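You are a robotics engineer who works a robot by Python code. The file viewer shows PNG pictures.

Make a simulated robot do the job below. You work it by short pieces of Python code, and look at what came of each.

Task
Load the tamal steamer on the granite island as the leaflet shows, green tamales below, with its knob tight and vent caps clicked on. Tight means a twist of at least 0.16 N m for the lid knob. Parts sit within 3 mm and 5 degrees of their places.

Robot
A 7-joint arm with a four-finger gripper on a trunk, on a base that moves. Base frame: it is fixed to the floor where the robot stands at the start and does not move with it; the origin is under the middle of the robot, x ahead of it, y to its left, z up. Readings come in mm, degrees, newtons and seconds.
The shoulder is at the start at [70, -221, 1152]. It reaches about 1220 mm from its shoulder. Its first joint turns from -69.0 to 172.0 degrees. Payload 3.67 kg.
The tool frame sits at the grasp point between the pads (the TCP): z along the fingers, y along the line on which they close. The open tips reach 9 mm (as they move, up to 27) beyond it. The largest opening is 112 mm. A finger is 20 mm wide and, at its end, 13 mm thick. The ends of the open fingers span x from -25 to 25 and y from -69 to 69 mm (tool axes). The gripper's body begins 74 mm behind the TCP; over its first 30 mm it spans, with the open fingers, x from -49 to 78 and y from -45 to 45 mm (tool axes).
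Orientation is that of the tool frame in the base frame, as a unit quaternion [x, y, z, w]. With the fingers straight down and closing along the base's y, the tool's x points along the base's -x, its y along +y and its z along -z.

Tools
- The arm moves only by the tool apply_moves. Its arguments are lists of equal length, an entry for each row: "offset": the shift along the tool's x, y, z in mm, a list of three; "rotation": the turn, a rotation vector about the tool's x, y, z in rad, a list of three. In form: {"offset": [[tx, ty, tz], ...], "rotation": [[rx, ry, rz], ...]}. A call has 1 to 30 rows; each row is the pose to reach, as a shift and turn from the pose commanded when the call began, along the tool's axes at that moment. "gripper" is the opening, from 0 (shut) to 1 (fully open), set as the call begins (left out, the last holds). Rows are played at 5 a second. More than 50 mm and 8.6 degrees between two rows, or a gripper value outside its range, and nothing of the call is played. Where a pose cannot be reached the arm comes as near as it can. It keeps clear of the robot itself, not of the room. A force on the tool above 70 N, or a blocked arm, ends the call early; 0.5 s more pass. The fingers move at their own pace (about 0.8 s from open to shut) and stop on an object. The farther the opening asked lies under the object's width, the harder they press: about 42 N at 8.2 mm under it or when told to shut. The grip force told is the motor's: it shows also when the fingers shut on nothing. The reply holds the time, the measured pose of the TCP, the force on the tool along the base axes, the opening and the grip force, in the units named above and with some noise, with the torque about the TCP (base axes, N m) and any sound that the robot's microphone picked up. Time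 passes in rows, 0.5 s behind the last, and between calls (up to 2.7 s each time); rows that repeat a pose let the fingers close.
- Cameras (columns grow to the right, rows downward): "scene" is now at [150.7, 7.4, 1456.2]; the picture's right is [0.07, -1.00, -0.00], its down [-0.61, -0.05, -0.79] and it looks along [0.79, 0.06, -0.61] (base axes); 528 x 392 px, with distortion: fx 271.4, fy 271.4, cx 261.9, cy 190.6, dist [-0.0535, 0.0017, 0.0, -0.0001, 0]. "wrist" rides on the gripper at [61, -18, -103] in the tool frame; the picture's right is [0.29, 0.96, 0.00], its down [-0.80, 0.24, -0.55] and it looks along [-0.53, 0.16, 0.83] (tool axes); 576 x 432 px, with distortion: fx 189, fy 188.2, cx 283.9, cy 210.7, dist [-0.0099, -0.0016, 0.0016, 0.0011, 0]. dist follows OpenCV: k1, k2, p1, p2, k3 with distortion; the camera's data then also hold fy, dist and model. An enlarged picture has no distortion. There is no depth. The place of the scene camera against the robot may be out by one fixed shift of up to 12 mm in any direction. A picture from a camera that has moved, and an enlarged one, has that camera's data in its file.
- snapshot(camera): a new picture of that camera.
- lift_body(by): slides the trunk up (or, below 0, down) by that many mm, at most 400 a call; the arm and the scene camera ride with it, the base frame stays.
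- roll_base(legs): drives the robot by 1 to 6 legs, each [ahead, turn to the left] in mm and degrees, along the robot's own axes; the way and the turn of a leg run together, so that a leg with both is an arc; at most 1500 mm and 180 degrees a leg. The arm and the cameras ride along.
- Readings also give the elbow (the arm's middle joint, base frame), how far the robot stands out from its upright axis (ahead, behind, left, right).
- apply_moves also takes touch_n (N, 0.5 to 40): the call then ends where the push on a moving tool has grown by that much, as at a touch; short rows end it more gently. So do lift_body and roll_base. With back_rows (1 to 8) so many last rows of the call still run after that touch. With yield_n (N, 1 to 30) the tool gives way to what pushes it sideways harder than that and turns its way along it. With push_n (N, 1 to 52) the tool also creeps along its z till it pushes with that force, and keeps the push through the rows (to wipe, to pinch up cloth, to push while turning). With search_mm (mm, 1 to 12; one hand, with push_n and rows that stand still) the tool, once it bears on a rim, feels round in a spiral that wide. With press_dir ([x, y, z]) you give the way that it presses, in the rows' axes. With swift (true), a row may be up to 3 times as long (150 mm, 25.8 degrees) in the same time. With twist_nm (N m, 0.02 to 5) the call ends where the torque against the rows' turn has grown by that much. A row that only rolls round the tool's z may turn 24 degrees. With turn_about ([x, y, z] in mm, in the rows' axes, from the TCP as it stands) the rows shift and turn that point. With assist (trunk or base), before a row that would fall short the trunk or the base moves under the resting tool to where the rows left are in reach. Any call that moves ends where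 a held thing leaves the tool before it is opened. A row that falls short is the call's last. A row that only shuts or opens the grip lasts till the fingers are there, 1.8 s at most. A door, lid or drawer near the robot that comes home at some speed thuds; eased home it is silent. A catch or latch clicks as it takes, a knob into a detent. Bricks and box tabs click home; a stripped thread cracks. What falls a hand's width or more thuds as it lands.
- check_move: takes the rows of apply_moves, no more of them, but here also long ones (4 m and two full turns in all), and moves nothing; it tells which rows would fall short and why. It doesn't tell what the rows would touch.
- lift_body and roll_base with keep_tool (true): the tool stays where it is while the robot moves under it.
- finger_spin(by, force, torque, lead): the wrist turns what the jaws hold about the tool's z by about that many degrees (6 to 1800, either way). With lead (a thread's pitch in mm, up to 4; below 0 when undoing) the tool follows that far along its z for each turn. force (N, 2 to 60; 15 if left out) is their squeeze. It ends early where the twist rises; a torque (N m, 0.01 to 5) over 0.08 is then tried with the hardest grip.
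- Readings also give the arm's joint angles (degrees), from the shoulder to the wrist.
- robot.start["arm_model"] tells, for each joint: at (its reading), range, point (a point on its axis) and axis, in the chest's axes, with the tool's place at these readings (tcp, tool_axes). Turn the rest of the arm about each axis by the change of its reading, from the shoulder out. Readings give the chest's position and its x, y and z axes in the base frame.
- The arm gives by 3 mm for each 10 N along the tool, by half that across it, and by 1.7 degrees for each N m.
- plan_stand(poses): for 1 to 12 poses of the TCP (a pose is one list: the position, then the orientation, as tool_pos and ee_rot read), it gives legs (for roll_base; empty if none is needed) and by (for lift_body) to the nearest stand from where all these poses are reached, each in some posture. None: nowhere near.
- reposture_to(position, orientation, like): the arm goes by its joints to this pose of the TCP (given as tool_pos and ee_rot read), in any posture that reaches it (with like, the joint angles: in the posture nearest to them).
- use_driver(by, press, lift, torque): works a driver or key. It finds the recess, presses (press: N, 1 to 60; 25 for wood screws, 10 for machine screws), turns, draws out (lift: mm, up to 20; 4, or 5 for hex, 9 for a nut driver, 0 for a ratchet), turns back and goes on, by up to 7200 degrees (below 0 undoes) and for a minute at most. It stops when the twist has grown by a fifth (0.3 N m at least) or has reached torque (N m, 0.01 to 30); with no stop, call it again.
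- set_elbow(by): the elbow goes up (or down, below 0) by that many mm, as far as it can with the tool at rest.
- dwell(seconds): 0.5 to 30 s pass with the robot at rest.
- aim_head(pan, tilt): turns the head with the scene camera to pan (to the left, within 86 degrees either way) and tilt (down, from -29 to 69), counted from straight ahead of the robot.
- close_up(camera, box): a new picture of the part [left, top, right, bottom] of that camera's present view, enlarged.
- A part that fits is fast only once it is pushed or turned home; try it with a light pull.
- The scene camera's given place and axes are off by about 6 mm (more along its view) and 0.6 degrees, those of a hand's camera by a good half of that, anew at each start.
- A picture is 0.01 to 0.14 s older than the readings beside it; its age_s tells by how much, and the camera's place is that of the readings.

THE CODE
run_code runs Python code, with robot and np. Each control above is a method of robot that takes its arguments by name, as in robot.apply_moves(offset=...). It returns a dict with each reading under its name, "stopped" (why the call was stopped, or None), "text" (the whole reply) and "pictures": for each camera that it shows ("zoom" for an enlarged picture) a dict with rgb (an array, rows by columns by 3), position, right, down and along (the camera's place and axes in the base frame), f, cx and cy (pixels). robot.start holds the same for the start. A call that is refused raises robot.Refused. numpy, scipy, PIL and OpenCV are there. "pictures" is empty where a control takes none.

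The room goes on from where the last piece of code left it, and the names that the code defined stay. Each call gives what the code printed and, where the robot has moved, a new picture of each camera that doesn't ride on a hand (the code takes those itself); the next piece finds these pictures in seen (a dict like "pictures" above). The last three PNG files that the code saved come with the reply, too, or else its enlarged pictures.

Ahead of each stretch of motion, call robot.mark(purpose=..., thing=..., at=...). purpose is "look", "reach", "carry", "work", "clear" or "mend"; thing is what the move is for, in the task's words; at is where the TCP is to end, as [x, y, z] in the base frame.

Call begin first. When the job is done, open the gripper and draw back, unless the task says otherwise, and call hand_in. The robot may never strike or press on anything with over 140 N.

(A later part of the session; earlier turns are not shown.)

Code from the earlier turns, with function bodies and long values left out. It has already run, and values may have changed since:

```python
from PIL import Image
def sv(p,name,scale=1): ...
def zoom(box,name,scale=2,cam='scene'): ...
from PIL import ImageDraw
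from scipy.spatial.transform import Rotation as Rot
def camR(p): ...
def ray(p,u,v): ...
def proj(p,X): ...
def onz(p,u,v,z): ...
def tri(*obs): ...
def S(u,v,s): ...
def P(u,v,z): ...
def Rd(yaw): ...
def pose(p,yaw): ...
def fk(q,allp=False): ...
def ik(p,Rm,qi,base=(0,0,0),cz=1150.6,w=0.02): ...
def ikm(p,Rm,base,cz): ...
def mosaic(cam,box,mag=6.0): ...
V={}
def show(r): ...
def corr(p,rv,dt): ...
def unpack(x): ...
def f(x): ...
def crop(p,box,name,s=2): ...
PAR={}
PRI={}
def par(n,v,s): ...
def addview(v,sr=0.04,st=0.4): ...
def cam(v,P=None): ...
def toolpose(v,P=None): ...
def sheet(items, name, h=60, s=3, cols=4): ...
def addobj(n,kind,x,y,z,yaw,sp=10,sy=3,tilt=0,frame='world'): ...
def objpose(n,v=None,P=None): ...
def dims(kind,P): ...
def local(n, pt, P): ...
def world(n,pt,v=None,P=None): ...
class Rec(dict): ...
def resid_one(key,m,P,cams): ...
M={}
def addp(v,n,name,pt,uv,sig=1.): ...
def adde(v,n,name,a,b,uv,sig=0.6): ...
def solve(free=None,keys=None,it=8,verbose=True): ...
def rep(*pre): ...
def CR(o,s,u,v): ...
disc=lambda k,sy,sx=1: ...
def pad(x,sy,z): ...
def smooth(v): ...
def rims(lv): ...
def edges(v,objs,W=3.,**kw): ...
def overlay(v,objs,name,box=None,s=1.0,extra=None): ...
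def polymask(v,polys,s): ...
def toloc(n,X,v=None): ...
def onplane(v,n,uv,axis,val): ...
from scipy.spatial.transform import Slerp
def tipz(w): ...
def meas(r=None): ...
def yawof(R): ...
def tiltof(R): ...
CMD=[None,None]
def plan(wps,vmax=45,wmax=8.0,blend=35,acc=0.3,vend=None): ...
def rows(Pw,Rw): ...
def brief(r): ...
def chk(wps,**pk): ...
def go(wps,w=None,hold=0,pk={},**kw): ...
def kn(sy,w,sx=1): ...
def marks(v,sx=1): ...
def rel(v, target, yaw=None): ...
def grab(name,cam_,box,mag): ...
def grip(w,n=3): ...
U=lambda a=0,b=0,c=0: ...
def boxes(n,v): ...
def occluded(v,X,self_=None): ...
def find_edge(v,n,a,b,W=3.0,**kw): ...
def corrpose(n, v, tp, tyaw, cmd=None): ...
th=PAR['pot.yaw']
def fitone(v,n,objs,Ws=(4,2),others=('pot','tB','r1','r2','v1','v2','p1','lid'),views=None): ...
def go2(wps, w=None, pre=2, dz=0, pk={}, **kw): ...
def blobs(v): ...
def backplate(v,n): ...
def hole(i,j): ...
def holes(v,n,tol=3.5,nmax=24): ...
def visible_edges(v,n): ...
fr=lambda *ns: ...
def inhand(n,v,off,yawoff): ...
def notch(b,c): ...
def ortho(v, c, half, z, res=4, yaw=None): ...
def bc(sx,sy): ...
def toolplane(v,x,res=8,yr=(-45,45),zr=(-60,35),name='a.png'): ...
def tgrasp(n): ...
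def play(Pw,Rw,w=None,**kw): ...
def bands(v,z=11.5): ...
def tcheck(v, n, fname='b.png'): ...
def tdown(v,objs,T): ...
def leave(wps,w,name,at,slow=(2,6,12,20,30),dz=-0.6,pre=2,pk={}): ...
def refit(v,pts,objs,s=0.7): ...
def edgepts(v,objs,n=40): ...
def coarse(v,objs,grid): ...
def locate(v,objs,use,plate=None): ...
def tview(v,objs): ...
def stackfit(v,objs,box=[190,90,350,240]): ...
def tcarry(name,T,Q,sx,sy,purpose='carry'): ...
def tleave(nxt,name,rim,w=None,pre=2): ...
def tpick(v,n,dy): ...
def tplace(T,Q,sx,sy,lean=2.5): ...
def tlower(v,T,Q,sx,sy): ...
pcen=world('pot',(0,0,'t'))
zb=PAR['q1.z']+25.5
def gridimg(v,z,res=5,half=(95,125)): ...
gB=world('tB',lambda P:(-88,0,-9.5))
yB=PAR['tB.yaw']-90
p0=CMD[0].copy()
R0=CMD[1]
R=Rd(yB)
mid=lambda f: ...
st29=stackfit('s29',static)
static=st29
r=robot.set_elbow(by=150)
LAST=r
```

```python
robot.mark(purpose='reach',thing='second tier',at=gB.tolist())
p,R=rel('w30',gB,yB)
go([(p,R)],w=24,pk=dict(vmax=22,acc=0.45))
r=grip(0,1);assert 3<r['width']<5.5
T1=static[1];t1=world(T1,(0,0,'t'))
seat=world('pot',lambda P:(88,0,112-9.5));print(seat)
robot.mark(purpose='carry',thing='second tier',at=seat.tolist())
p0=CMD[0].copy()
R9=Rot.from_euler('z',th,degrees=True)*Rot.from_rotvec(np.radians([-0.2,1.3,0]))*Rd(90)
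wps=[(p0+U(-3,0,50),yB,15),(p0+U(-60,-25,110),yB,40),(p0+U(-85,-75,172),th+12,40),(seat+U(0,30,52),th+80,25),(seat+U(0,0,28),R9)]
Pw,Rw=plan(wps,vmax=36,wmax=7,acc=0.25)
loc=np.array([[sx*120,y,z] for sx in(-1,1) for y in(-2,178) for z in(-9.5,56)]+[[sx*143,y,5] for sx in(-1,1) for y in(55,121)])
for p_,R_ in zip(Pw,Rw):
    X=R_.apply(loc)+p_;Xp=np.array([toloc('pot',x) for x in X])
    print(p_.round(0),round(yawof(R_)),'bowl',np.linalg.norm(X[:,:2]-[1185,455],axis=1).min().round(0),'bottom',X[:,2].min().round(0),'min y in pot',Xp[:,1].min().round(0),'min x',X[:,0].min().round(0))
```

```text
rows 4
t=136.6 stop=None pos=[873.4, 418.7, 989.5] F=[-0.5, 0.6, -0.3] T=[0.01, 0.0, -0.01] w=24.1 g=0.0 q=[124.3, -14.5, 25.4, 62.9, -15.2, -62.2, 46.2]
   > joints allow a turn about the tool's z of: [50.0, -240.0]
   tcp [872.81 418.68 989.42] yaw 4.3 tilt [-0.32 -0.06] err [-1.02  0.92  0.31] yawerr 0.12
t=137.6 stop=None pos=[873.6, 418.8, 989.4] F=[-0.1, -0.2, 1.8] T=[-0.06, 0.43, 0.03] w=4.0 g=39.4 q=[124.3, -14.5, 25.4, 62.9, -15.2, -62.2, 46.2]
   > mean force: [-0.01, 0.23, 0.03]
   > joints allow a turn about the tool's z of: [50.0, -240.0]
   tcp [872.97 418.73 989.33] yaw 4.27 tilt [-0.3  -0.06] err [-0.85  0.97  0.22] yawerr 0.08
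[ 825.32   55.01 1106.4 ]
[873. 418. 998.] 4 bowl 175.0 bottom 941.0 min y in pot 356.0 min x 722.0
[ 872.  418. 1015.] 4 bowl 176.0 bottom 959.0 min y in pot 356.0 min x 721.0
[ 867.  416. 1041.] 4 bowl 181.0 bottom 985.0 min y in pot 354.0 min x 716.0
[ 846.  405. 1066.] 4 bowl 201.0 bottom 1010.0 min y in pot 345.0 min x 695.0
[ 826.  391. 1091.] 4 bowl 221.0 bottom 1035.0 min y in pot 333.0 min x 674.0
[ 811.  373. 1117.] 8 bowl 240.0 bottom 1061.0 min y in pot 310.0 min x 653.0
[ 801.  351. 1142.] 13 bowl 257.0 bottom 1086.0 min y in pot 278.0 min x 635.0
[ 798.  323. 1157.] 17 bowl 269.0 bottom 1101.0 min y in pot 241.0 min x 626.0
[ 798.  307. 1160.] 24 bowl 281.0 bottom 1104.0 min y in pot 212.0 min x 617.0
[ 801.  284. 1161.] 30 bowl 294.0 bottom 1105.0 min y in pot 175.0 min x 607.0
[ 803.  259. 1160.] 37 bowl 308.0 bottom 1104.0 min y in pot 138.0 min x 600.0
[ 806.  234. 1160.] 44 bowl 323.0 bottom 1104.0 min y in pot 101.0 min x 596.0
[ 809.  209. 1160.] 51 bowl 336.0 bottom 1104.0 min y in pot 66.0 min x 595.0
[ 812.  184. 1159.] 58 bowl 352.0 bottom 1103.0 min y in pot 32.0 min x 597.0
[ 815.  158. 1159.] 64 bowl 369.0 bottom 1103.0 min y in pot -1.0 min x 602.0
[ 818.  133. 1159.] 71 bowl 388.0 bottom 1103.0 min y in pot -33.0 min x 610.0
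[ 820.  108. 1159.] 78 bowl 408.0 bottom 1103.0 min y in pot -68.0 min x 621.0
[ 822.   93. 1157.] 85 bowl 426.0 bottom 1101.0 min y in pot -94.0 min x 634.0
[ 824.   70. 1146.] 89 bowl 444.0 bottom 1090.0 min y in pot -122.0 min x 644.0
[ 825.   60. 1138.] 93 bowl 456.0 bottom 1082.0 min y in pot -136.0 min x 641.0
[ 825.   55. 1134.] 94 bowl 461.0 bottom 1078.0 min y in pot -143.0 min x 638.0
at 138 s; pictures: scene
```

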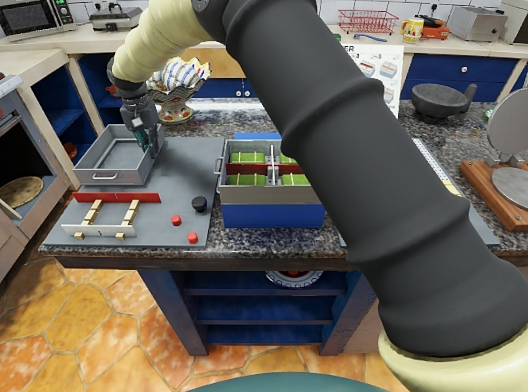

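```python
go(wps,pk=dict(vmax=36,wmax=7,acc=0.25))
grab('s31','scene',[180,60,360,240],6);grab('w31','wrist',[0,0,576,330],3)
addobj('h7','tier',*(pcen+[0,0,140]),th,sp=4,sy=1,tilt=2)
objs=['pot',T1,'lid','h7'];V['s31']['objs']=V['w31']['objs']=objs
edges('s31',['pot'],3);solve(free=fr('s31'),keys=[k for k in M if k[0]=='s31'],verbose=False)
overlay('s31',['h7','pot',T1],'a.png',None,1.1)
```

```text
rows 21
t=142.2 stop=None pos=[822.9, 55.3, 1133.8] F=[-0.2, -0.8, -2.9] T=[0.02, -0.28, 0.01] w=4.0 g=39.7 q=[144.7, 28.9, 36.1, 101.8, -44.4, -68.5, -36.8]
   > joints allow a turn about the tool's z of: [220.0, -150.0]
   tcp [ 823.99   55.11 1134.01] yaw 94.28 tilt [-0.06  1.17] err [-1.33  0.1  -0.4 ] yawerr -0.0
at 142 s; pictures: scene, a.png
```

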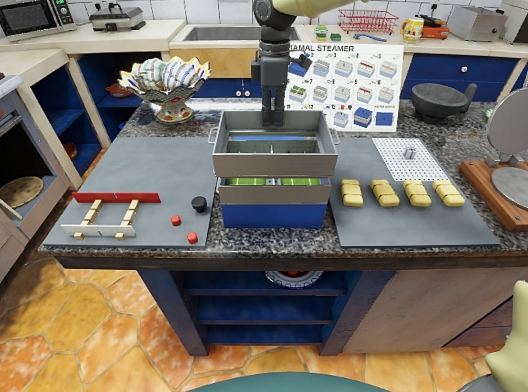

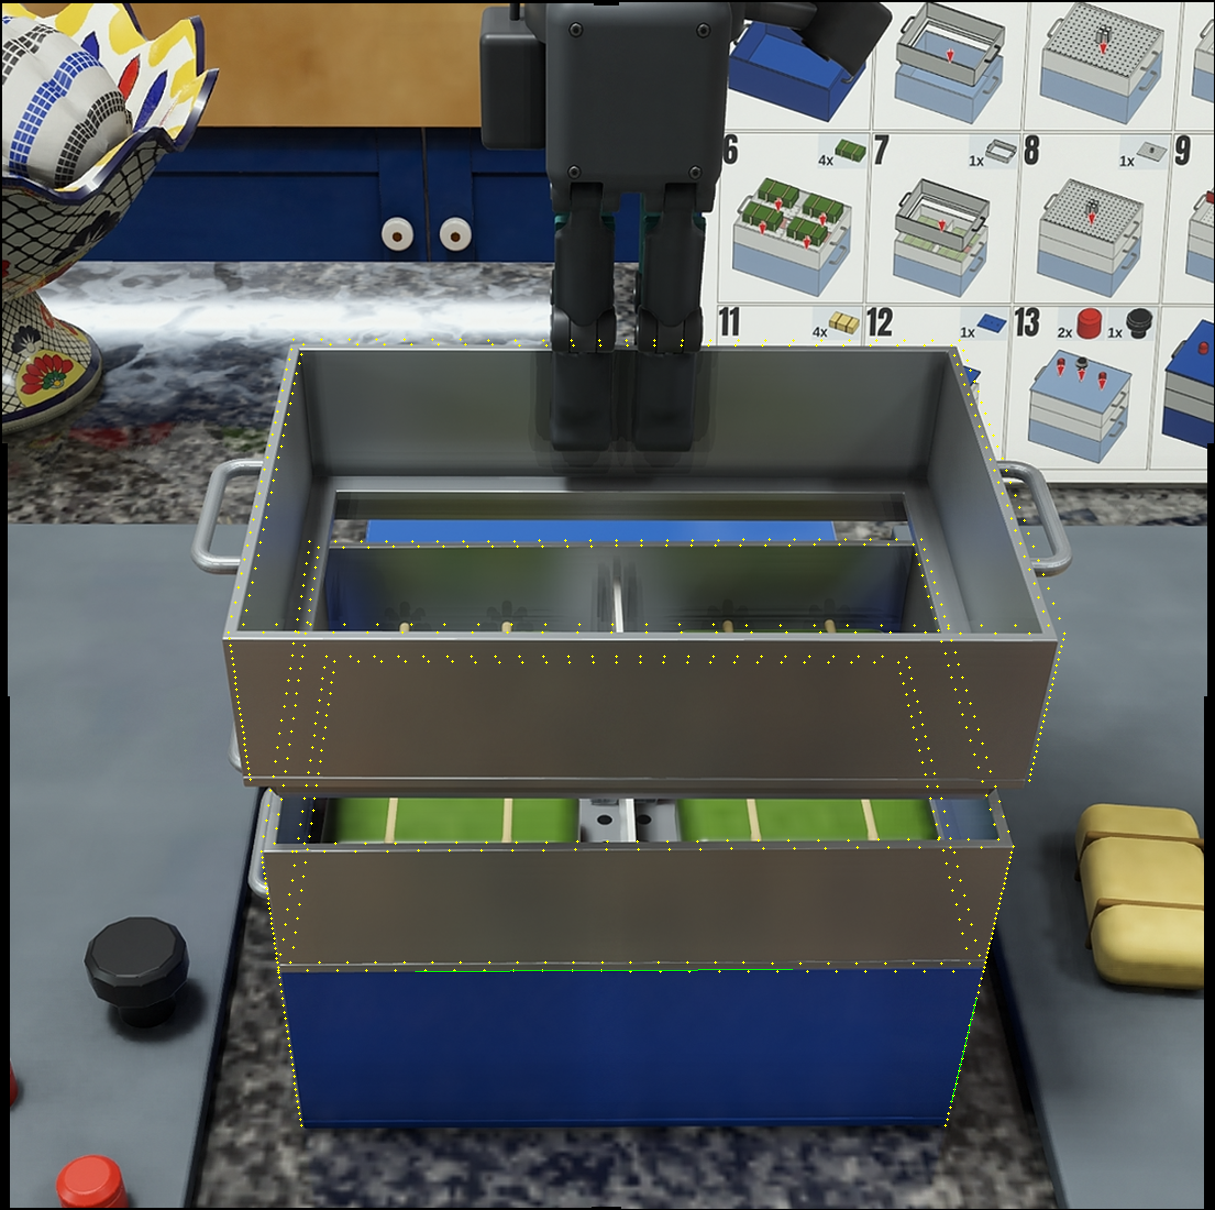

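```python
for nm,pt,uv in [('a',(1,1,'t'),(290,344)),('b',(1,-1,'t'),(958,346)),('c',(-1,1,'t'),(223,638)),('d',(-1,-1,'t'),(1057,640))]: addp('s31','h7','pt'+nm,pt,S(*uv,1.1),2)
solve(free=fr('h7'),keys=[k for k in M if k[1]=='h7'],verbose=False)
for W in(3,2):
    edges('s31',['h7','pot',T1,'lid'],W);edges('w31',['lid'],W+1)
    solve(free=fr('h7','s31','w31'),keys=[k for k in M if k[0] in('s31','w31')])
rep('h7','s31','w31')
g=np.arange(-1.6,1.61,0.4);coarse('w31',['h7','lid'],{'w31.x':g,'w31.y':g,'w31.z':g})
for W in(3,2):
    edges('w31',['h7','lid'],W);solve(free=fr('h7','s31','w31'),keys=[k for k in M if k[0] in('s31','w31')])
rep('h7','w31',T1);print(toloc('pot',world('h7',(0,0,'t'))))
R_,t_=toolpose('w31');print('wall in tool',R_.T@(world('h7',lambda P:(88,0,0))-t_))
overlay('w31',['h7','lid'],'b.png',None,0.7)
```

```text
n 56 median|r| 0.35
  bad (('s31', 'pot', "((-1, -1, 't'), (-1, 1, 't'))"), [4.6, -0.3])
n 56 median|r| 0.36
h7 x=735.76(0.33) y=50.19(0.14) z=1142.88(0.24) yaw=4.12(0.06) rx=-0.02(0.07) ry=-0.10(0.06)
s31 rx=-0.02(0.03) ry=-0.04(0.03) rz=0.01(0.03) x=-0.34(0.30) y=0.17(0.28) z=-0.23(0.28) trx=0.00(-1.00) try=0.00(-1.00) trz=0.00(-1.00) tx=0.00(-1.00) ty=0.00(-1.00) tz=0.00(-1.00)
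w31 rx=-0.01(0.03) ry=0.01(0.03) rz=0.01(0.04) x=0.31(0.28) y=0.01(0.27) z=-0.14(0.24)
n 64 median|r| 0.47
  bad (('w31', 'h7', "((1, -1, 'i'), (1, 1, 'i'))"), [3.8, 1.9])
n 64 median|r| 0.47
h7 x=735.85(0.21) y=50.19(0.14) z=1142.86(0.17) yaw=4.14(0.05) rx=-0.00(0.06) ry=-0.06(0.06)
w31 rx=0.00(0.03) ry=-0.02(0.03) rz=-0.00(0.03) x=0.49(0.22) y=-0.01(0.24) z=0.03(0.18)
t1_s29 x=737.43(0.27) y=48.99(0.17) z=1059.93(0.10) yaw=4.93(0.07)
[ -1.58   1.88 138.96]
wall in tool [-1.86  1.08 -8.74]
at 142 s; pictures: b.png
```

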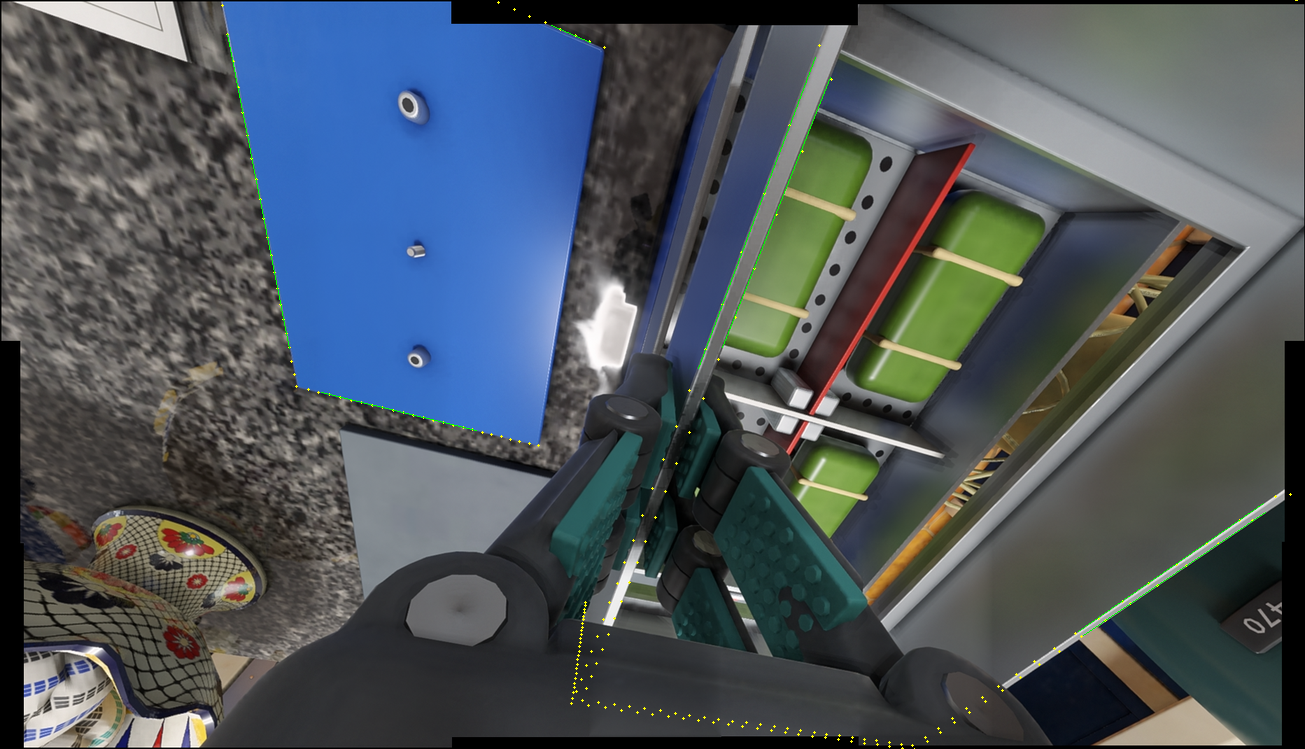

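```python
tp_=world('pot',lambda P:(0,0.3,112.05))
p,R=corrpose('h7','s31',tp_,th+0.3);print(p,yawof(R),tiltof(R),CMD[0])
r=go([(p+[0,0,19],R,3),(p+[0,0,-3],R)],pk=dict(vmax=5,wmax=1,acc=0.6),touch_n=4)
grab('s32','scene',[180,80,360,240],6)
addobj('t2','tier',*tp_,th+0.3,sp=3,sy=1,tilt=1);V['s32']['objs']=['pot',T1,'lid','t2']
g=np.arange(-2.5,2.6,0.5);coarse('s32',['t2'],{'t2.x':g,'t2.y':g,'t2.z':np.arange(-1,4,1.)})
for W in(3,2):
    edges('s32',['t2','pot','lid'],W);solve(free=fr('t2','s32'),keys=[k for k in M if k[0]=='s32'])
rep('t2','s32');print(toloc('pot',world('t2',(0,0,'t'))));overlay('s32',['t2',T1],'a.png',None,0.9)
```

```text
[ 825.64   54.34 1107.01] 94.72967984920922 [-0.17  1.27] [ 823.99   55.11 1134.01]
rows 7
t=144.4 stop=stopped in row 7: the force on the tool changed by as much as was asked; the commanded pose now lies on the row's line, as far along as the tool got pos=[825.5, 53.6, 1106.6] F=[-0.3, -0.4, -1.3] T=[0.12, -0.28, 0.02] w=4.0 g=39.8 q=[143.0, 29.0, 35.6, 102.8, -45.7, -66.4, -36.6]
   > joints allow a turn about the tool's z of: [220.0, -150.0]
   > stopped in row 7: the force on the tool changed by as much as was asked; the commanded pose now lies on the row's line, as far along as the tool got
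   tcp [ 825.98   54.   1107.14] yaw 94.66 tilt [-0.05  1.3 ] err [ 0.34 -0.34  3.14] yawerr -0.07
   commanded now [ 825.64   54.34 1107.12]
n 24 median|r| 0.45
n 26 median|r| 0.48
t2 x=737.52(0.38) y=48.21(0.18) z=1115.40(0.36) yaw=4.81(0.07) rx=0.07(0.08) ry=0.06(0.07)
s32 rx=-0.04(0.03) ry=-0.05(0.03) rz=0.02(0.04) x=-0.52(0.31) y=0.32(0.31) z=-0.33(0.34) trx=0.00(-1.00) try=0.00(-1.00) trz=0.00(-1.00) tx=0.00(-1.00) ty=0.00(-1.00) tz=0.00(-1.00)
[ -0.06  -0.22 111.5 ]
at 144 s; pictures: scene, a.png
```

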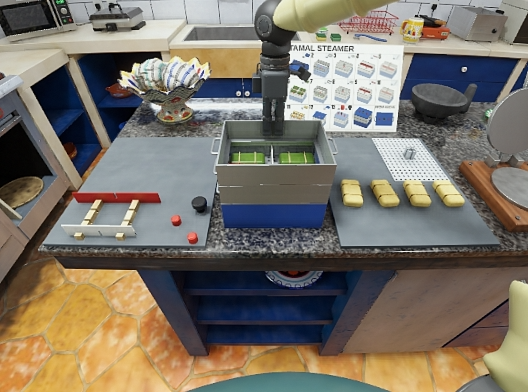

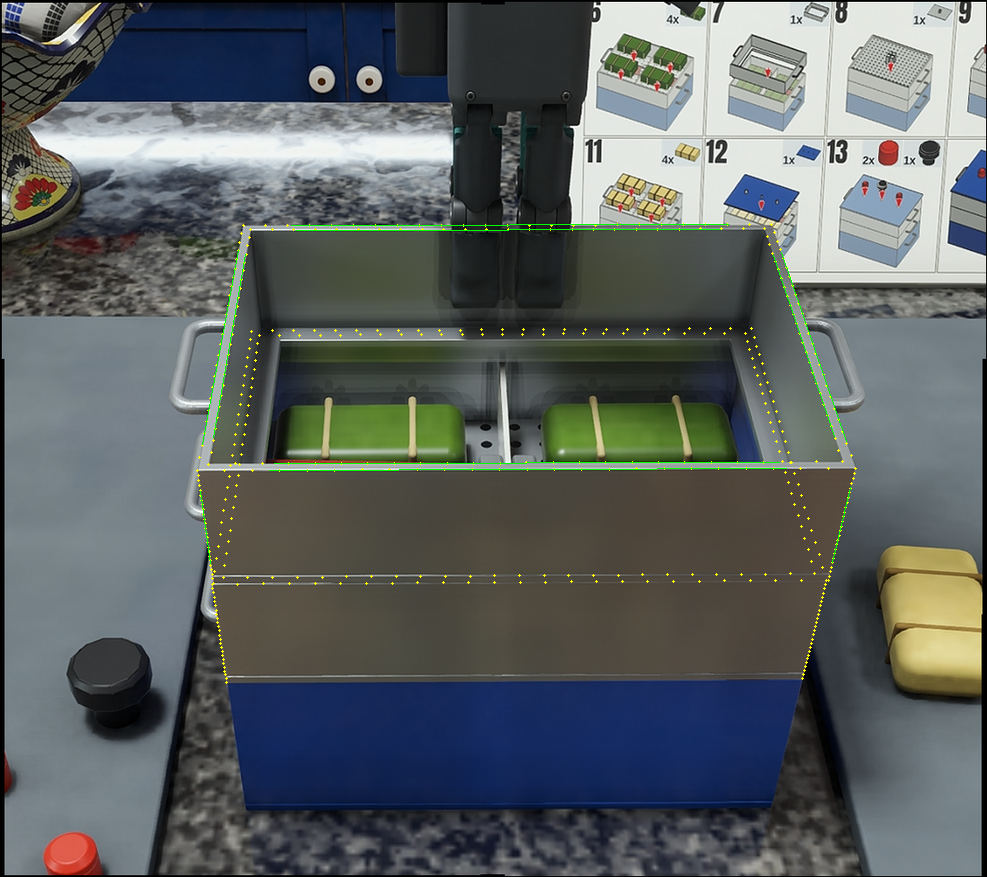

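```python
pp=world('p2',(0,0,'t'));p0=CMD[0].copy()
robot.mark(purpose='reach',thing='second perforated plate',at=(pp+[0,0,32]).tolist())
go2([(p0+[0,0,66],th+90,20),(np.array([860,-120,1178]),th+50,60),(pp+[-10,20,170],th+10,50),(pp+[0,0,72],th)],w=48,dz=-0.4)
print(LAST['elbow'])
grab('w33','wrist',[60,20,500,330],3);V['w33']['objs']=['p2']
for k in 'xyz': PRI['w33.'+k]=(0,0.8)
print(holes('w33','p2',4));solve(free=fr('w33'),keys=[k for k in M if k[0]=='w33']);rep('w33');print(toolpose('w33')[1])
overlay('w33',['p2'],'b.png',None,0.7,extra=[world('p2',lambda P:(a,b,32)) for a in(-7.5,7.5) for b in(-7.5,7.5)])
```

```text
rows 19
t=149.0 stop=None pos=[957.6, -380.6, 1006.7] F=[1.1, -0.5, -0.2] T=[0.01, -0.02, -0.01] w=47.5 g=0.0 q=[148.6, 45.3, 0.0, 87.4, -44.2, -60.7, 10.8]
   > joints allow a turn about the tool's z of: [230.0, -190.0]
   tcp [ 957.42 -381.04 1007.16] yaw 4.26 tilt [0.13 0.21] err [-0.57  0.4   0.95] yawerr -0.03
[538.3, -466.0, 1440.7]
86
n 48 median|r| 0.21
w33 rx=-0.00(0.04) ry=-0.00(0.03) rz=-0.00(0.03) x=0.59(0.13) y=0.17(0.13) z=1.17(0.11)
[ 957.78 -380.65 1006.75]
at 149 s; pictures: scene, b.png
```

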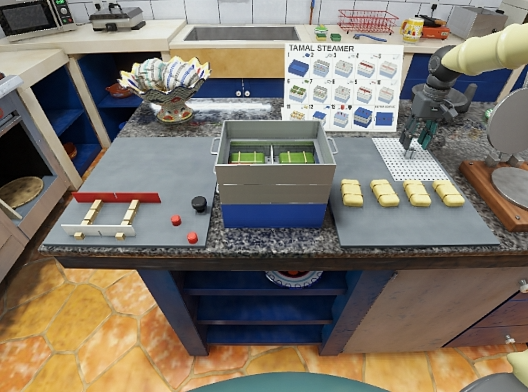

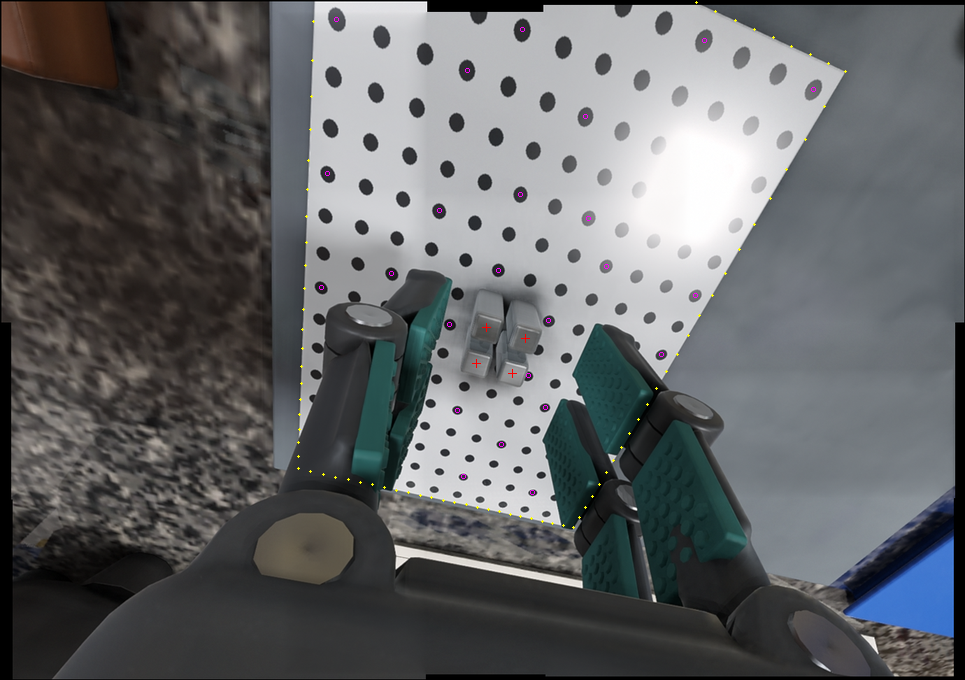

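```python
p,R=rel('w33',pp+[0,0,32],PAR['p2.yaw']-90)
go([(p,R)],pk=dict(vmax=20,acc=0.5))
r=grip(0,1);assert 24<r['width']<29
t2=world('t2',(0,0,'t'));y2=PAR['t2.yaw'];p0=CMD[0].copy()
robot.mark(purpose='carry',thing='second perforated plate',at=(t2+[0,0,-17]).tolist())
go([(p0+[0,0,60],th,20),(p0+[-35,50,212],th+12,60),(t2+[20,-35,62],y2+80,25),(t2+[0,0,47],y2+90)],pk=dict(vmax=40,wmax=7.5,acc=0.25))
grab('s34','scene',[180,70,360,240],6);grab('w34','wrist',[0,0,576,330],3)
addobj('h8','plate',*(t2+[0,0,15]),y2,sp=5,sy=1,tilt=2)
V['s34']['objs']=V['w34']['objs']=['pot',T1,'t2','lid','h8']
print(holes('w34','h8',5),holes('s34','h8',5))
solve(free=fr('h8'),keys=[k for k in M if k[1]=='h8'],verbose=False)
print(holes('w34','h8',2),holes('s34','h8',2))
PRI['t2.rx']=PRI['t2.ry']=(0,0.03);PRI['t2.z']=(1115.8,0.25)
for W in(3,2):
    edges('s34',['h8','t2','pot'],W);edges('w34',['h8','lid'],W)
    solve(free=fr('h8','s34','w34','t2','s32'),keys=[k for k in M if k[0] in('s34','w34','s32')])
rep('h8','t2','w34','s34');print(toloc('t2',world('h8',(0,0,'t'))))
overlay('s34',['h8','t2'],'a.png',None,1.0)
```

```text
rows 4
t=150.3 stop=None pos=[958.1, -383.0, 965.9] F=[0.1, -0.1, -1.0] T=[-0.02, 0.01, 0.0] w=47.5 g=0.1 q=[145.7, 46.1, 0.2, 88.2, -45.9, -56.9, 11.8]
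   > joints allow a turn about the tool's z of: [230.0, -190.0]
   tcp [ 957.57 -382.82  966.01] yaw 4.31 tilt [-0.32 -0.24] err [-0.07 -0.99 -0.61] yawerr 0.04
t=151.3 stop=None pos=[957.9, -382.7, 966.1] F=[-0.1, 0.1, 2.3] T=[-0.29, -0.01, 0.01] w=25.7 g=41.8 q=[145.7, 46.2, 0.2, 88.2, -45.7, -56.9, 11.6]
   > mean force: [-0.15, 0.15, 1.09]
   > joints allow a turn about the tool's z of: [230.0, -190.0]
   tcp [ 957.55 -382.75  965.83] yaw 4.31 tilt [-0.19 -0.21] err [-0.09 -0.92 -0.8 ] yawerr 0.04
rows 20
t=155.8 stop=None pos=[737.0, 48.5, 1158.0] F=[-0.1, -0.5, -1.3] T=[0.02, -0.01, 0.01] w=25.7 g=41.9 q=[152.5, 30.6, 36.6, 112.9, -44.3, -67.3, -30.6]
   > joints allow a turn about the tool's z of: [210.0, -160.0]
   tcp [ 737.58   48.61 1158.44] yaw 94.67 tilt [-0.47 -0.1 ] err [ 0.06  0.4  -3.97] yawerr -0.14
82 85
82 158
n 152 median|r| 0.24
  bad (('s32', 'pot', "((-1, -1, 't'), (-1, 1, 't'))"), [3.6, -0.3])
  bad (('s34', 'pot', "((-1, -1, 't'), (-1, 1, 't'))"), [5.1, 1.2])
n 152 median|r| 0.23
  bad (('s32', 'pot', "((-1, -1, 't'), (-1, 1, 't'))"), [3.6, -0.4])
h8 x=737.97(0.23) y=48.28(0.13) z=1126.94(0.21) yaw=4.66(0.03) rx=-0.67(0.05) ry=0.10(0.05)
t2 x=737.80(0.25) y=48.33(0.13) z=1115.61(0.18) yaw=4.78(0.05) rx=0.01(0.03) ry=0.01(0.03)
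w34 rx=0.01(0.03) ry=-0.03(0.03) rz=-0.05(0.03) x=0.30(0.25) y=0.06(0.21) z=0.05(0.17)
s34 rx=-0.00(0.03) ry=-0.04(0.03) rz=-0.02(0.03) x=-0.50(0.28) y=0.03(0.28) z=-0.02(0.26) trx=0.00(-1.00) try=0.00(-1.00) trz=0.00(-1.00) tx=0.00(-1.00) ty=0.00(-1.00) tz=0.00(-1.00)
[ 0.16 -0.06 11.33]
at 156 s; pictures: scene, a.png
```

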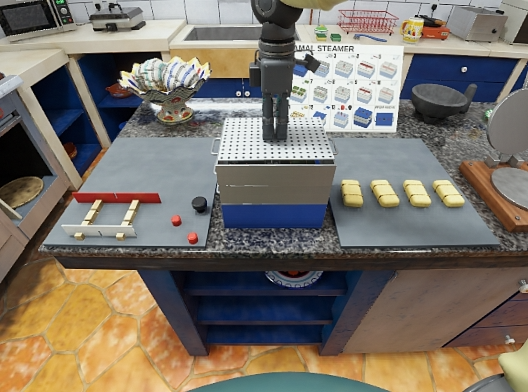

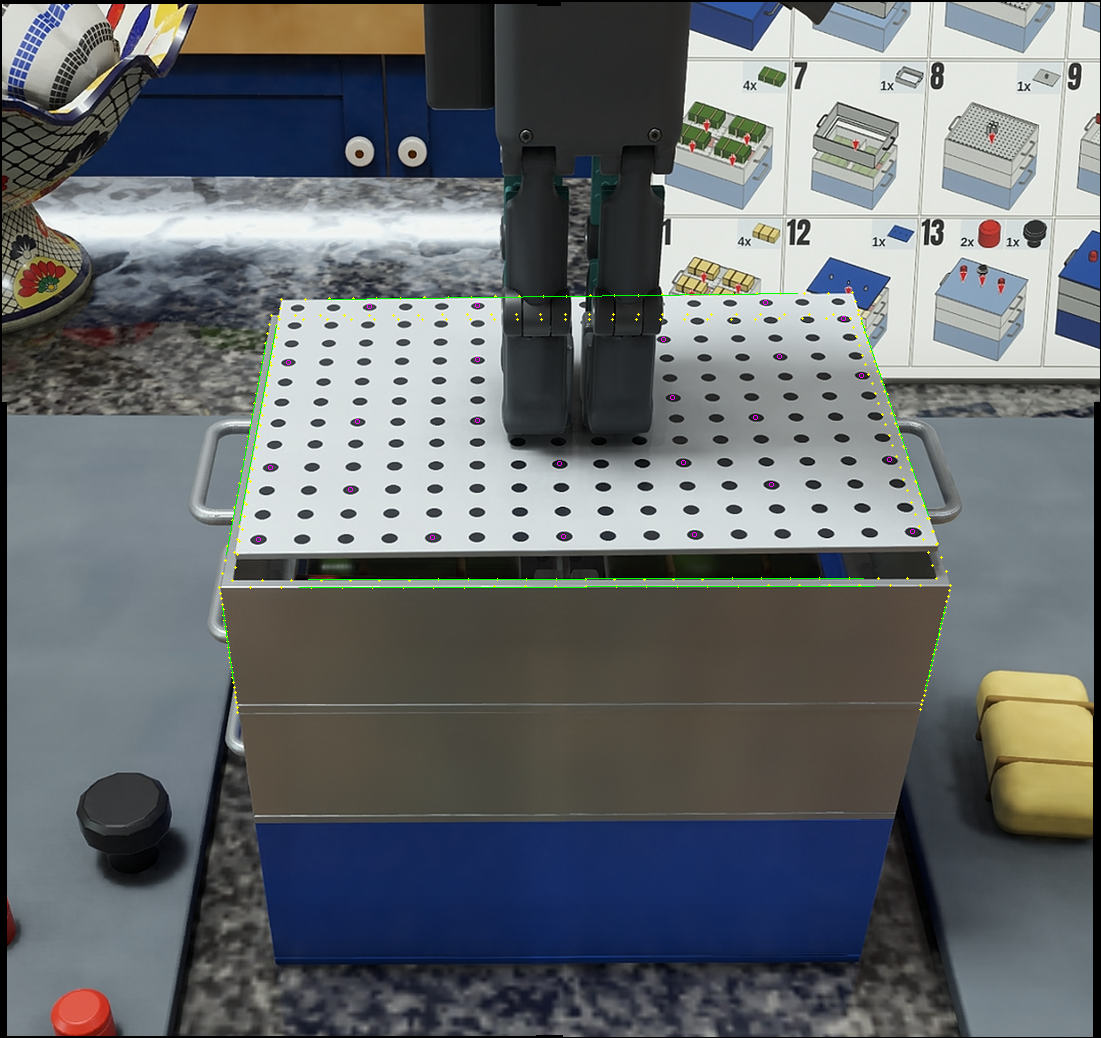

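```python
pm,Rm=meas();print(pm,tiltof(Rm),yawof(Rm),'then',toolpose('w34')[1])
assert np.linalg.norm((pm-toolpose('w34')[1])[:2])<1.2
t2=world('t2',(0,0,'t'));y2=PAR['t2.yaw']
p,R=corrpose('h8','s34',t2+[0,0.3,-48.7],y2-0.1);print(p,yawof(R),tiltof(R),CMD[0])
r=go([(p+[0,0,56],R,2),(p+[0,0,-7],R)],pk=dict(vmax=5,wmax=1,acc=0.7),touch_n=3)
grab('s35','scene',[180,80,360,240],6);grab('w35','wrist',[100,0,500,300],3)
addobj('q2','plate',*(t2+[0,0,-48]),y2,sp=5,sy=1,tilt=1)
V['s35']['objs']=V['w35']['objs']=['pot',T1,'t2','lid','q2']
for k in 'xyz': PRI['w35.'+k]=(0,0.8)
print(holes('w35','q2',5),holes('s35','q2',5))
edges('s35',['t2','pot'],2.5)
solve(free=fr('q2','w35','s35'),keys=[k for k in M if k[0] in('w35','s35')])
for W in(5,2.5):
    edges('w35',['t2'],W)
    solve(free=fr('q2','w35','s35'),keys=[k for k in M if k[0] in('w35','s35')])
rep('q2','t2','w35');print(toloc('t2',world('q2',(0,0,'t'))))
overlay('w35',['q2','t2'],'b.png',None,0.7)
```

```text
[ 738.16   48.73 1158.88] [-0.47 -0.1 ] 94.67107860463166 then [ 737.92   48.7  1158.87]
[ 737.38   48.59 1098.41] 94.73935322182149 [ 0.4 -0.1] [ 737.58   48.61 1158.44]
rows 15
t=159.3 stop=stopped in row 15: the force on the tool changed by as much as was asked; the commanded pose now lies on the row's line, as far along as the tool got pos=[736.1, 48.8, 1099.4] F=[0.2, 0.6, -1.7] T=[0.01, -0.02, -0.05] w=25.7 g=41.8 q=[149.4, 30.4, 34.5, 115.8, -47.4, -61.0, -28.8]
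   > joints allow a turn about the tool's z of: [210.0, -160.0]
   > stopped in row 15: the force on the tool changed by as much as was asked; the commanded pose now lies on the row's line, as far along as the tool got
   tcp [ 737.04   48.92 1099.48] yaw 94.63 tilt [ 0.36 -0.03] err [-0.35  0.33  8.07] yawerr -0.11
   commanded now [ 737.38   48.59 1099.52]
74 78
n 120 median|r| 0.24
n 128 median|r| 0.26
n 128 median|r| 0.25
q2 x=738.29(0.07) y=48.64(0.10) z=1067.15(0.08) yaw=4.61(0.04) rx=-0.01(0.06) ry=0.03(0.08)
t2 x=737.80(0.25) y=48.33(0.13) z=1115.61(0.18) yaw=4.78(0.05) rx=0.01(0.03) ry=0.01(0.03)
w35 rx=-0.01(0.04) ry=-0.01(0.04) rz=-0.02(0.04) x=-0.10(0.13) y=-0.73(0.13) z=0.16(0.08)
[  0.52   0.26 -48.46]
at 159 s; pictures: scene, b.png
```

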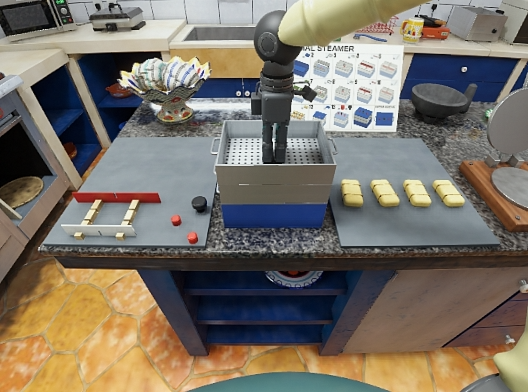

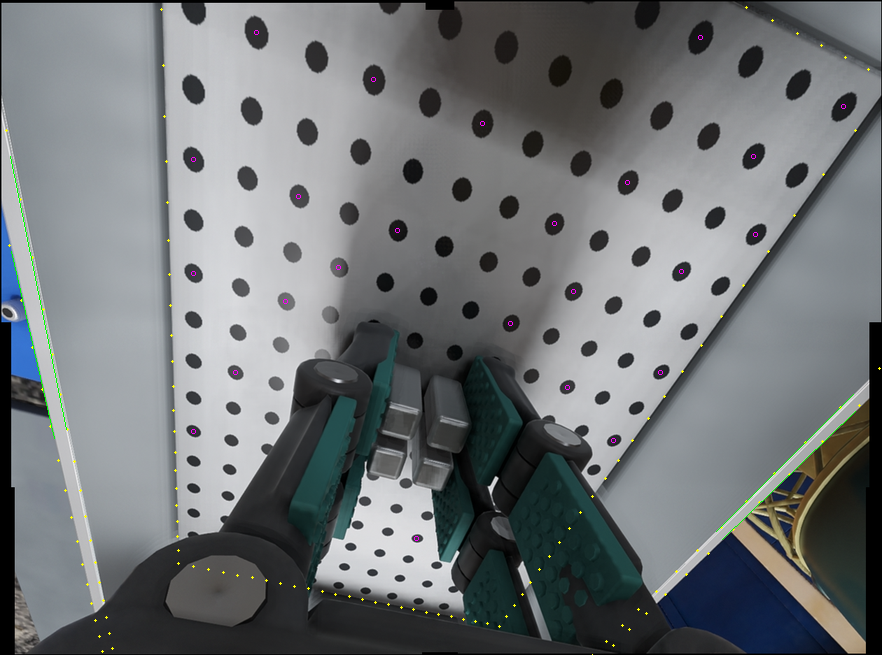

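```python
gR=world('r1',lambda P:(0,43,25.3-18));p0=CMD[0].copy()
robot.mark(purpose='reach',thing='second red divider',at=gR.tolist())
go2([(p0+[0,0,72],y2+90,20),(np.array([715,290,1172]),th+90,60),(gR+[0,-10,90],th+90,30),(gR+[0,0,20],th+90)],w=37,dz=-0.2)
print(LAST['elbow'])
grab('w36','wrist',[100,20,500,330],3);locate('w36',['r1','v2'],['r1','v2']);print(toolpose('w36')[1],CMD[0])
overlay('w36',['r1','v2'],'b.png',None,0.7)
```

```text
rows 18
t=163.8 stop=None pos=[687.3, 495.4, 997.0] F=[0.2, -0.6, -0.8] T=[-0.03, 0.03, -0.01] w=36.4 g=0.1 q=[127.1, -13.2, 47.1, 77.5, -34.4, -59.9, -17.6]
   > joints allow a turn about the tool's z of: [40.0, -170.0]
   tcp [687.76 495.56 997.01] yaw 94.27 tilt [-0.    0.04] err [ 0.5   1.59 -0.18] yawerr -0.02
[567.2, 80.6, 1431.4]
n 8 median|r| 0.69
holes 0
w36 rx=0.00(0.04) ry=0.01(0.04) rz=-0.01(0.04) x=0.66(0.26) y=0.13(0.64) z=0.16(0.45)
[687.51 495.67 996.96] [687.76 495.56 997.01]
at 164 s; pictures: scene, b.png
```

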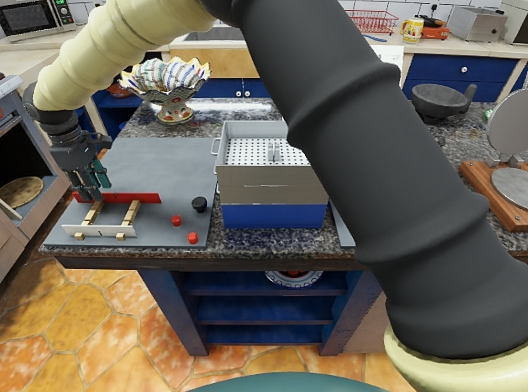

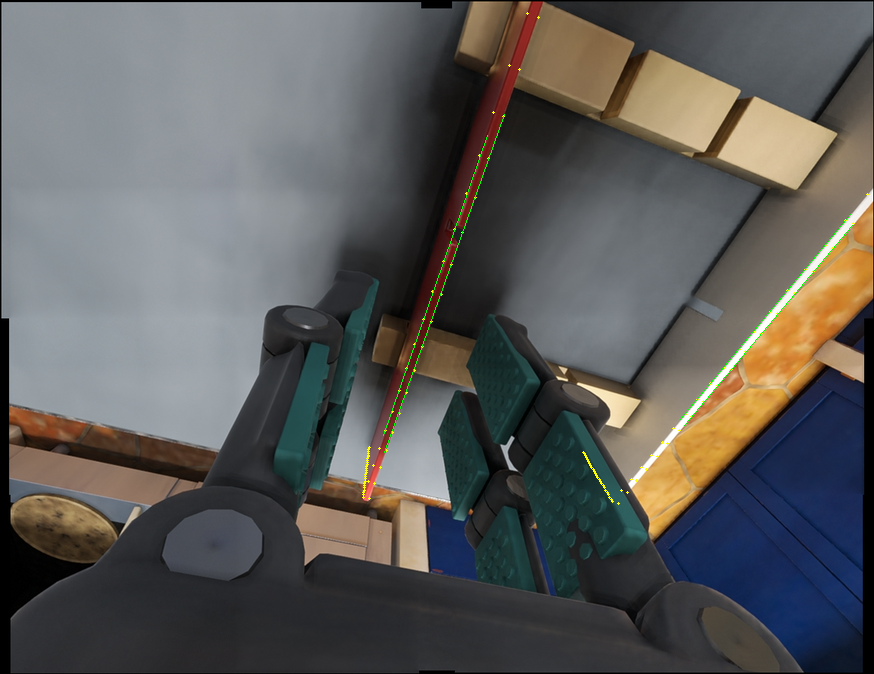

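```python
p,R=rel('w36',gR+U(0,0.5,0),PAR['r1.yaw']+90)
go([(p,R)],w=20,pk=dict(vmax=12,acc=0.6))
r=grip(0,1);assert 1.5<r['width']<5
q2=world('q2',(0,0,'t'));yq=PAR['q2.yaw'];p0=CMD[0].copy()
tgt=world('q2',lambda P:(0,43,36+7))
robot.mark(purpose='carry',thing='second red divider',at=tgt.tolist())
go([(p0+[0,0,50],CMD[1],15),(p0+[5,-60,205],th+90,55),(tgt+[-3,25,72],yq+90,20),(tgt+[0,0,55],yq+90)],pk=dict(vmax=42,acc=0.25))
def divfit(sv_,wv,n,kind,objs,off,yawoff,extra=()):
    grab(sv_,'scene',[180,70,360,240],6);grab(wv,'wrist',[100,0,500,330],4)
    addobj(n,kind,0,0,0,0,tilt=0.5);inhand(n,wv,off,yawoff)
    V[sv_]['objs']=V[wv]['objs']=objs+[n]
    for k in 'xyz': PRI[wv+'.'+k]=(0,0.8)
    print(holes(sv_,'q2',3),holes(wv,'q2',3.5));edges(sv_,['t2','pot'],2.5)
    solve(free=fr(sv_,wv),keys=[k for k in M if k[0] in(sv_,wv)],verbose=False)
    inhand(n,wv,off,yawoff);R_,t_=toolpose(wv)
    Rl=Rot.from_euler('z',PAR[n+'.yaw'],degrees=True).inv()*Rot.from_matrix(R_)*Rd(0).inv()*Rot.from_euler('z',yawoff,degrees=True)
    rv=np.degrees(Rl.as_rotvec());par(n+'.rx',rv[0],0.5);par(n+'.ry',rv[1],0.2)
    for W in(4,2):
        edges(wv,[n,'t2',*extra],W);edges(sv_,[n,'t2','pot',*extra],min(W,3))
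        solve(free=fr(n,'q2',sv_,wv,*extra),keys=[k for k in M if k[0] in(sv_,wv)])
    rep(n,'q2','t2',wv,*extra);R_,t_=toolpose(wv);print('in tool',R_.T@(world(n,(0,0,'t'))-t_))
divfit('s37','w37','h9','red',['pot',T1,'t2','q2','lid'],(43.5,0,7.3),-90)
overlay('s37',['h9','t2'],'a.png',None,1.0)
overlay('w37',['h9','t2'],'b.png',(600,0,1300,800),1.2,extra=[world('q2',lambda P:(a,b,32)) for a in(-7.5,7.5) for b in(-7.5,7.5)]+[world('h9',lambda P:(a,b,0)) for a in(-1.5,1.5) for b in(-2.2,2.2)])
```

```text
rows 3
t=164.8 stop=None pos=[686.3, 493.3, 976.3] F=[-0.4, 0.5, 0.0] T=[0.02, 0.01, -0.02] w=19.6 g=0.0 q=[126.2, -13.6, 46.2, 78.1, -34.7, -58.3, -17.3]
   > joints allow a turn about the tool's z of: [40.0, -170.0]
   tcp [686.66 494.04 976.96] yaw 94.16 tilt [-0.04  0.16] err [-0.82 -0.33 -0.28] yawerr -0.09
t=165.7 stop=None pos=[686.6, 493.3, 976.2] F=[0.4, 0.6, 0.2] T=[0.01, -0.04, 0.0] w=2.9 g=38.2 q=[126.2, -13.6, 46.2, 78.1, -34.7, -58.3, -17.3]
   > mean force: [0.24, -0.3, 0.25]
   > joints allow a turn about the tool's z of: [40.0, -170.0]
   tcp [686.98 494.03 976.9 ] yaw 94.18 tilt [-0.05  0.13] err [-0.5  -0.34 -0.34] yawerr -0.07
rows 17
t=169.6 stop=None pos=[732.1, 88.4, 1164.6] F=[-0.4, 0.0, -0.7] T=[0.0, -0.01, -0.02] w=2.9 g=38.2 q=[151.2, 26.8, 38.6, 110.9, -41.8, -66.5, -29.5]
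   > joints allow a turn about the tool's z of: [190.0, -160.0]
   tcp [ 732.55   89.28 1164.51] yaw 94.76 tilt [-0.15 -0.06] err [-2.31 -2.22 -0.63] yawerr 0.15
105 80
n 146 median|r| 0.27
  bad (('w37', 't2', "((1, -1, 'i'), (1, 1, 'i'))"), [3.9, 1.0])
  bad (('s37', 'pot', "((-1, -1, 't'), (-1, 1, 't'))"), [5.3, 0.7])
  bad (('s37', 'pot', "((-1, 1, 't'), (-1, 1, 'b'))"), [-4.4, -4.3])
n 146 median|r| 0.26
  bad (('w37', 't2', "((1, -1, 'i'), (1, 1, 'i'))"), [4.6, 1.6])
h9 x=736.62(0.09) y=46.35(0.20) z=1157.40(0.13) yaw=4.75(0.06) rx=0.04(0.07) ry=-0.10(0.11)
q2 x=738.87(0.07) y=48.70(0.10) z=1066.91(0.09) yaw=4.68(0.04) rx=-0.02(0.07) ry=-0.02(0.08)
t2 x=737.80(0.25) y=48.33(0.13) z=1115.61(0.18) yaw=4.78(0.05) rx=0.01(0.03) ry=0.01(0.03)
w37 rx=-0.00(0.04) ry=-0.01(0.04) rz=0.00(0.03) x=0.48(0.14) y=-1.45(0.14) z=-0.38(0.11)
in tool [42.48  0.01  6.65]
at 170 s; pictures: scene, a.png, b.png
```

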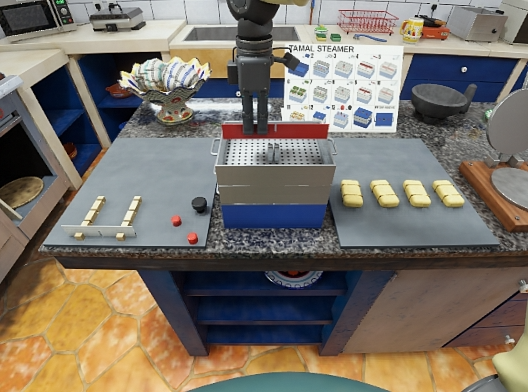

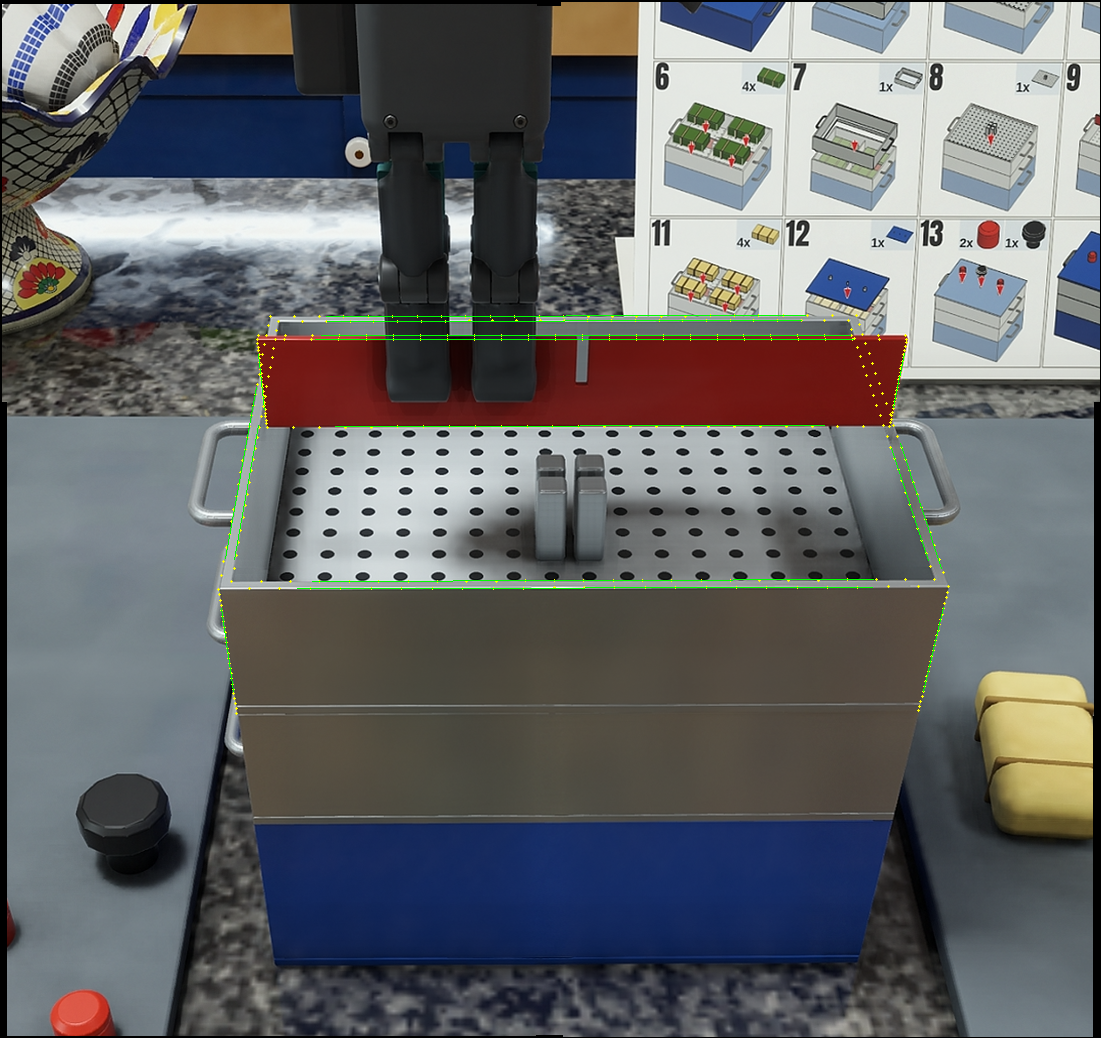

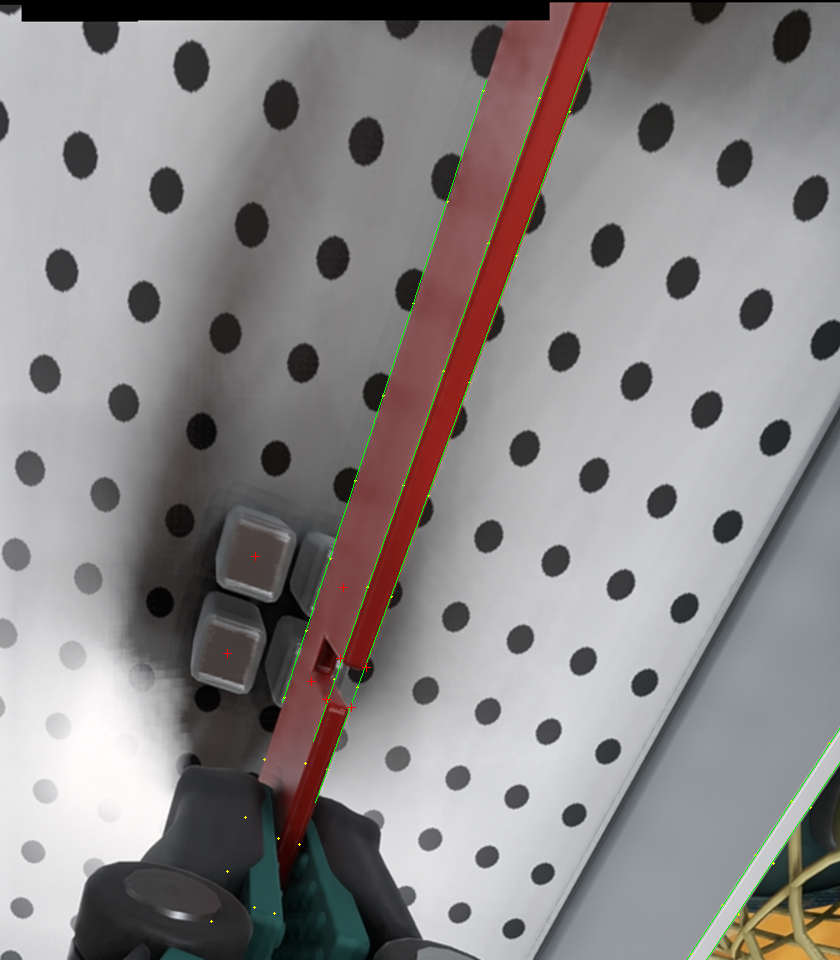

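```python
q2=world('q2',(0,0,'t'));yq=PAR['q2.yaw']
p,R=corrpose('h9','s37',q2+[0,0,35.7],yq);print(p,yawof(R),tiltof(R),CMD[0])
r=go([(p+[0,0,52],R,1),(p+[0,0,-4],R)],pk=dict(vmax=4.5,wmax=1,acc=0.5),touch_n=5)
print('over seat',CMD[0][2]-p[2])
grab('s38','scene',[228,110,316,175],6);grab('w38','wrist',[220,60,380,200],6)
crop(V['s38'],(180,150,380,350),'a.png',4);sv(V['w38'],'b.png',0.8)
```

```text
[ 734.87   91.65 1109.69] 94.63265481603734 [-0.14  0.06] [ 732.55   89.28 1164.51]
rows 15
t=173.2 stop=stopped in row 15: the force on the tool changed by as much as was asked; the commanded pose now lies on the row's line, as far along as the tool got pos=[736.0, 92.7, 1110.6] F=[-1.6, -0.7, 0.3] T=[0.06, 0.06, 0.0] w=2.9 g=37.8 q=[147.9, 25.9, 37.0, 112.9, -44.6, -61.2, -27.8]
   > joints allow a turn about the tool's z of: [190.0, -160.0]
   > stopped in row 15: the force on the tool changed by as much as was asked; the commanded pose now lies on the row's line, as far along as the tool got
   tcp [ 736.59   92.37 1110.54] yaw 94.61 tilt [-0.03  0.03] err [1.72 0.72 4.86] yawerr -0.02
   commanded now [ 734.87   91.65 1110.56]
over seat 0.872869173547997
at 173 s; pictures: scene, a.png, b.png
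```

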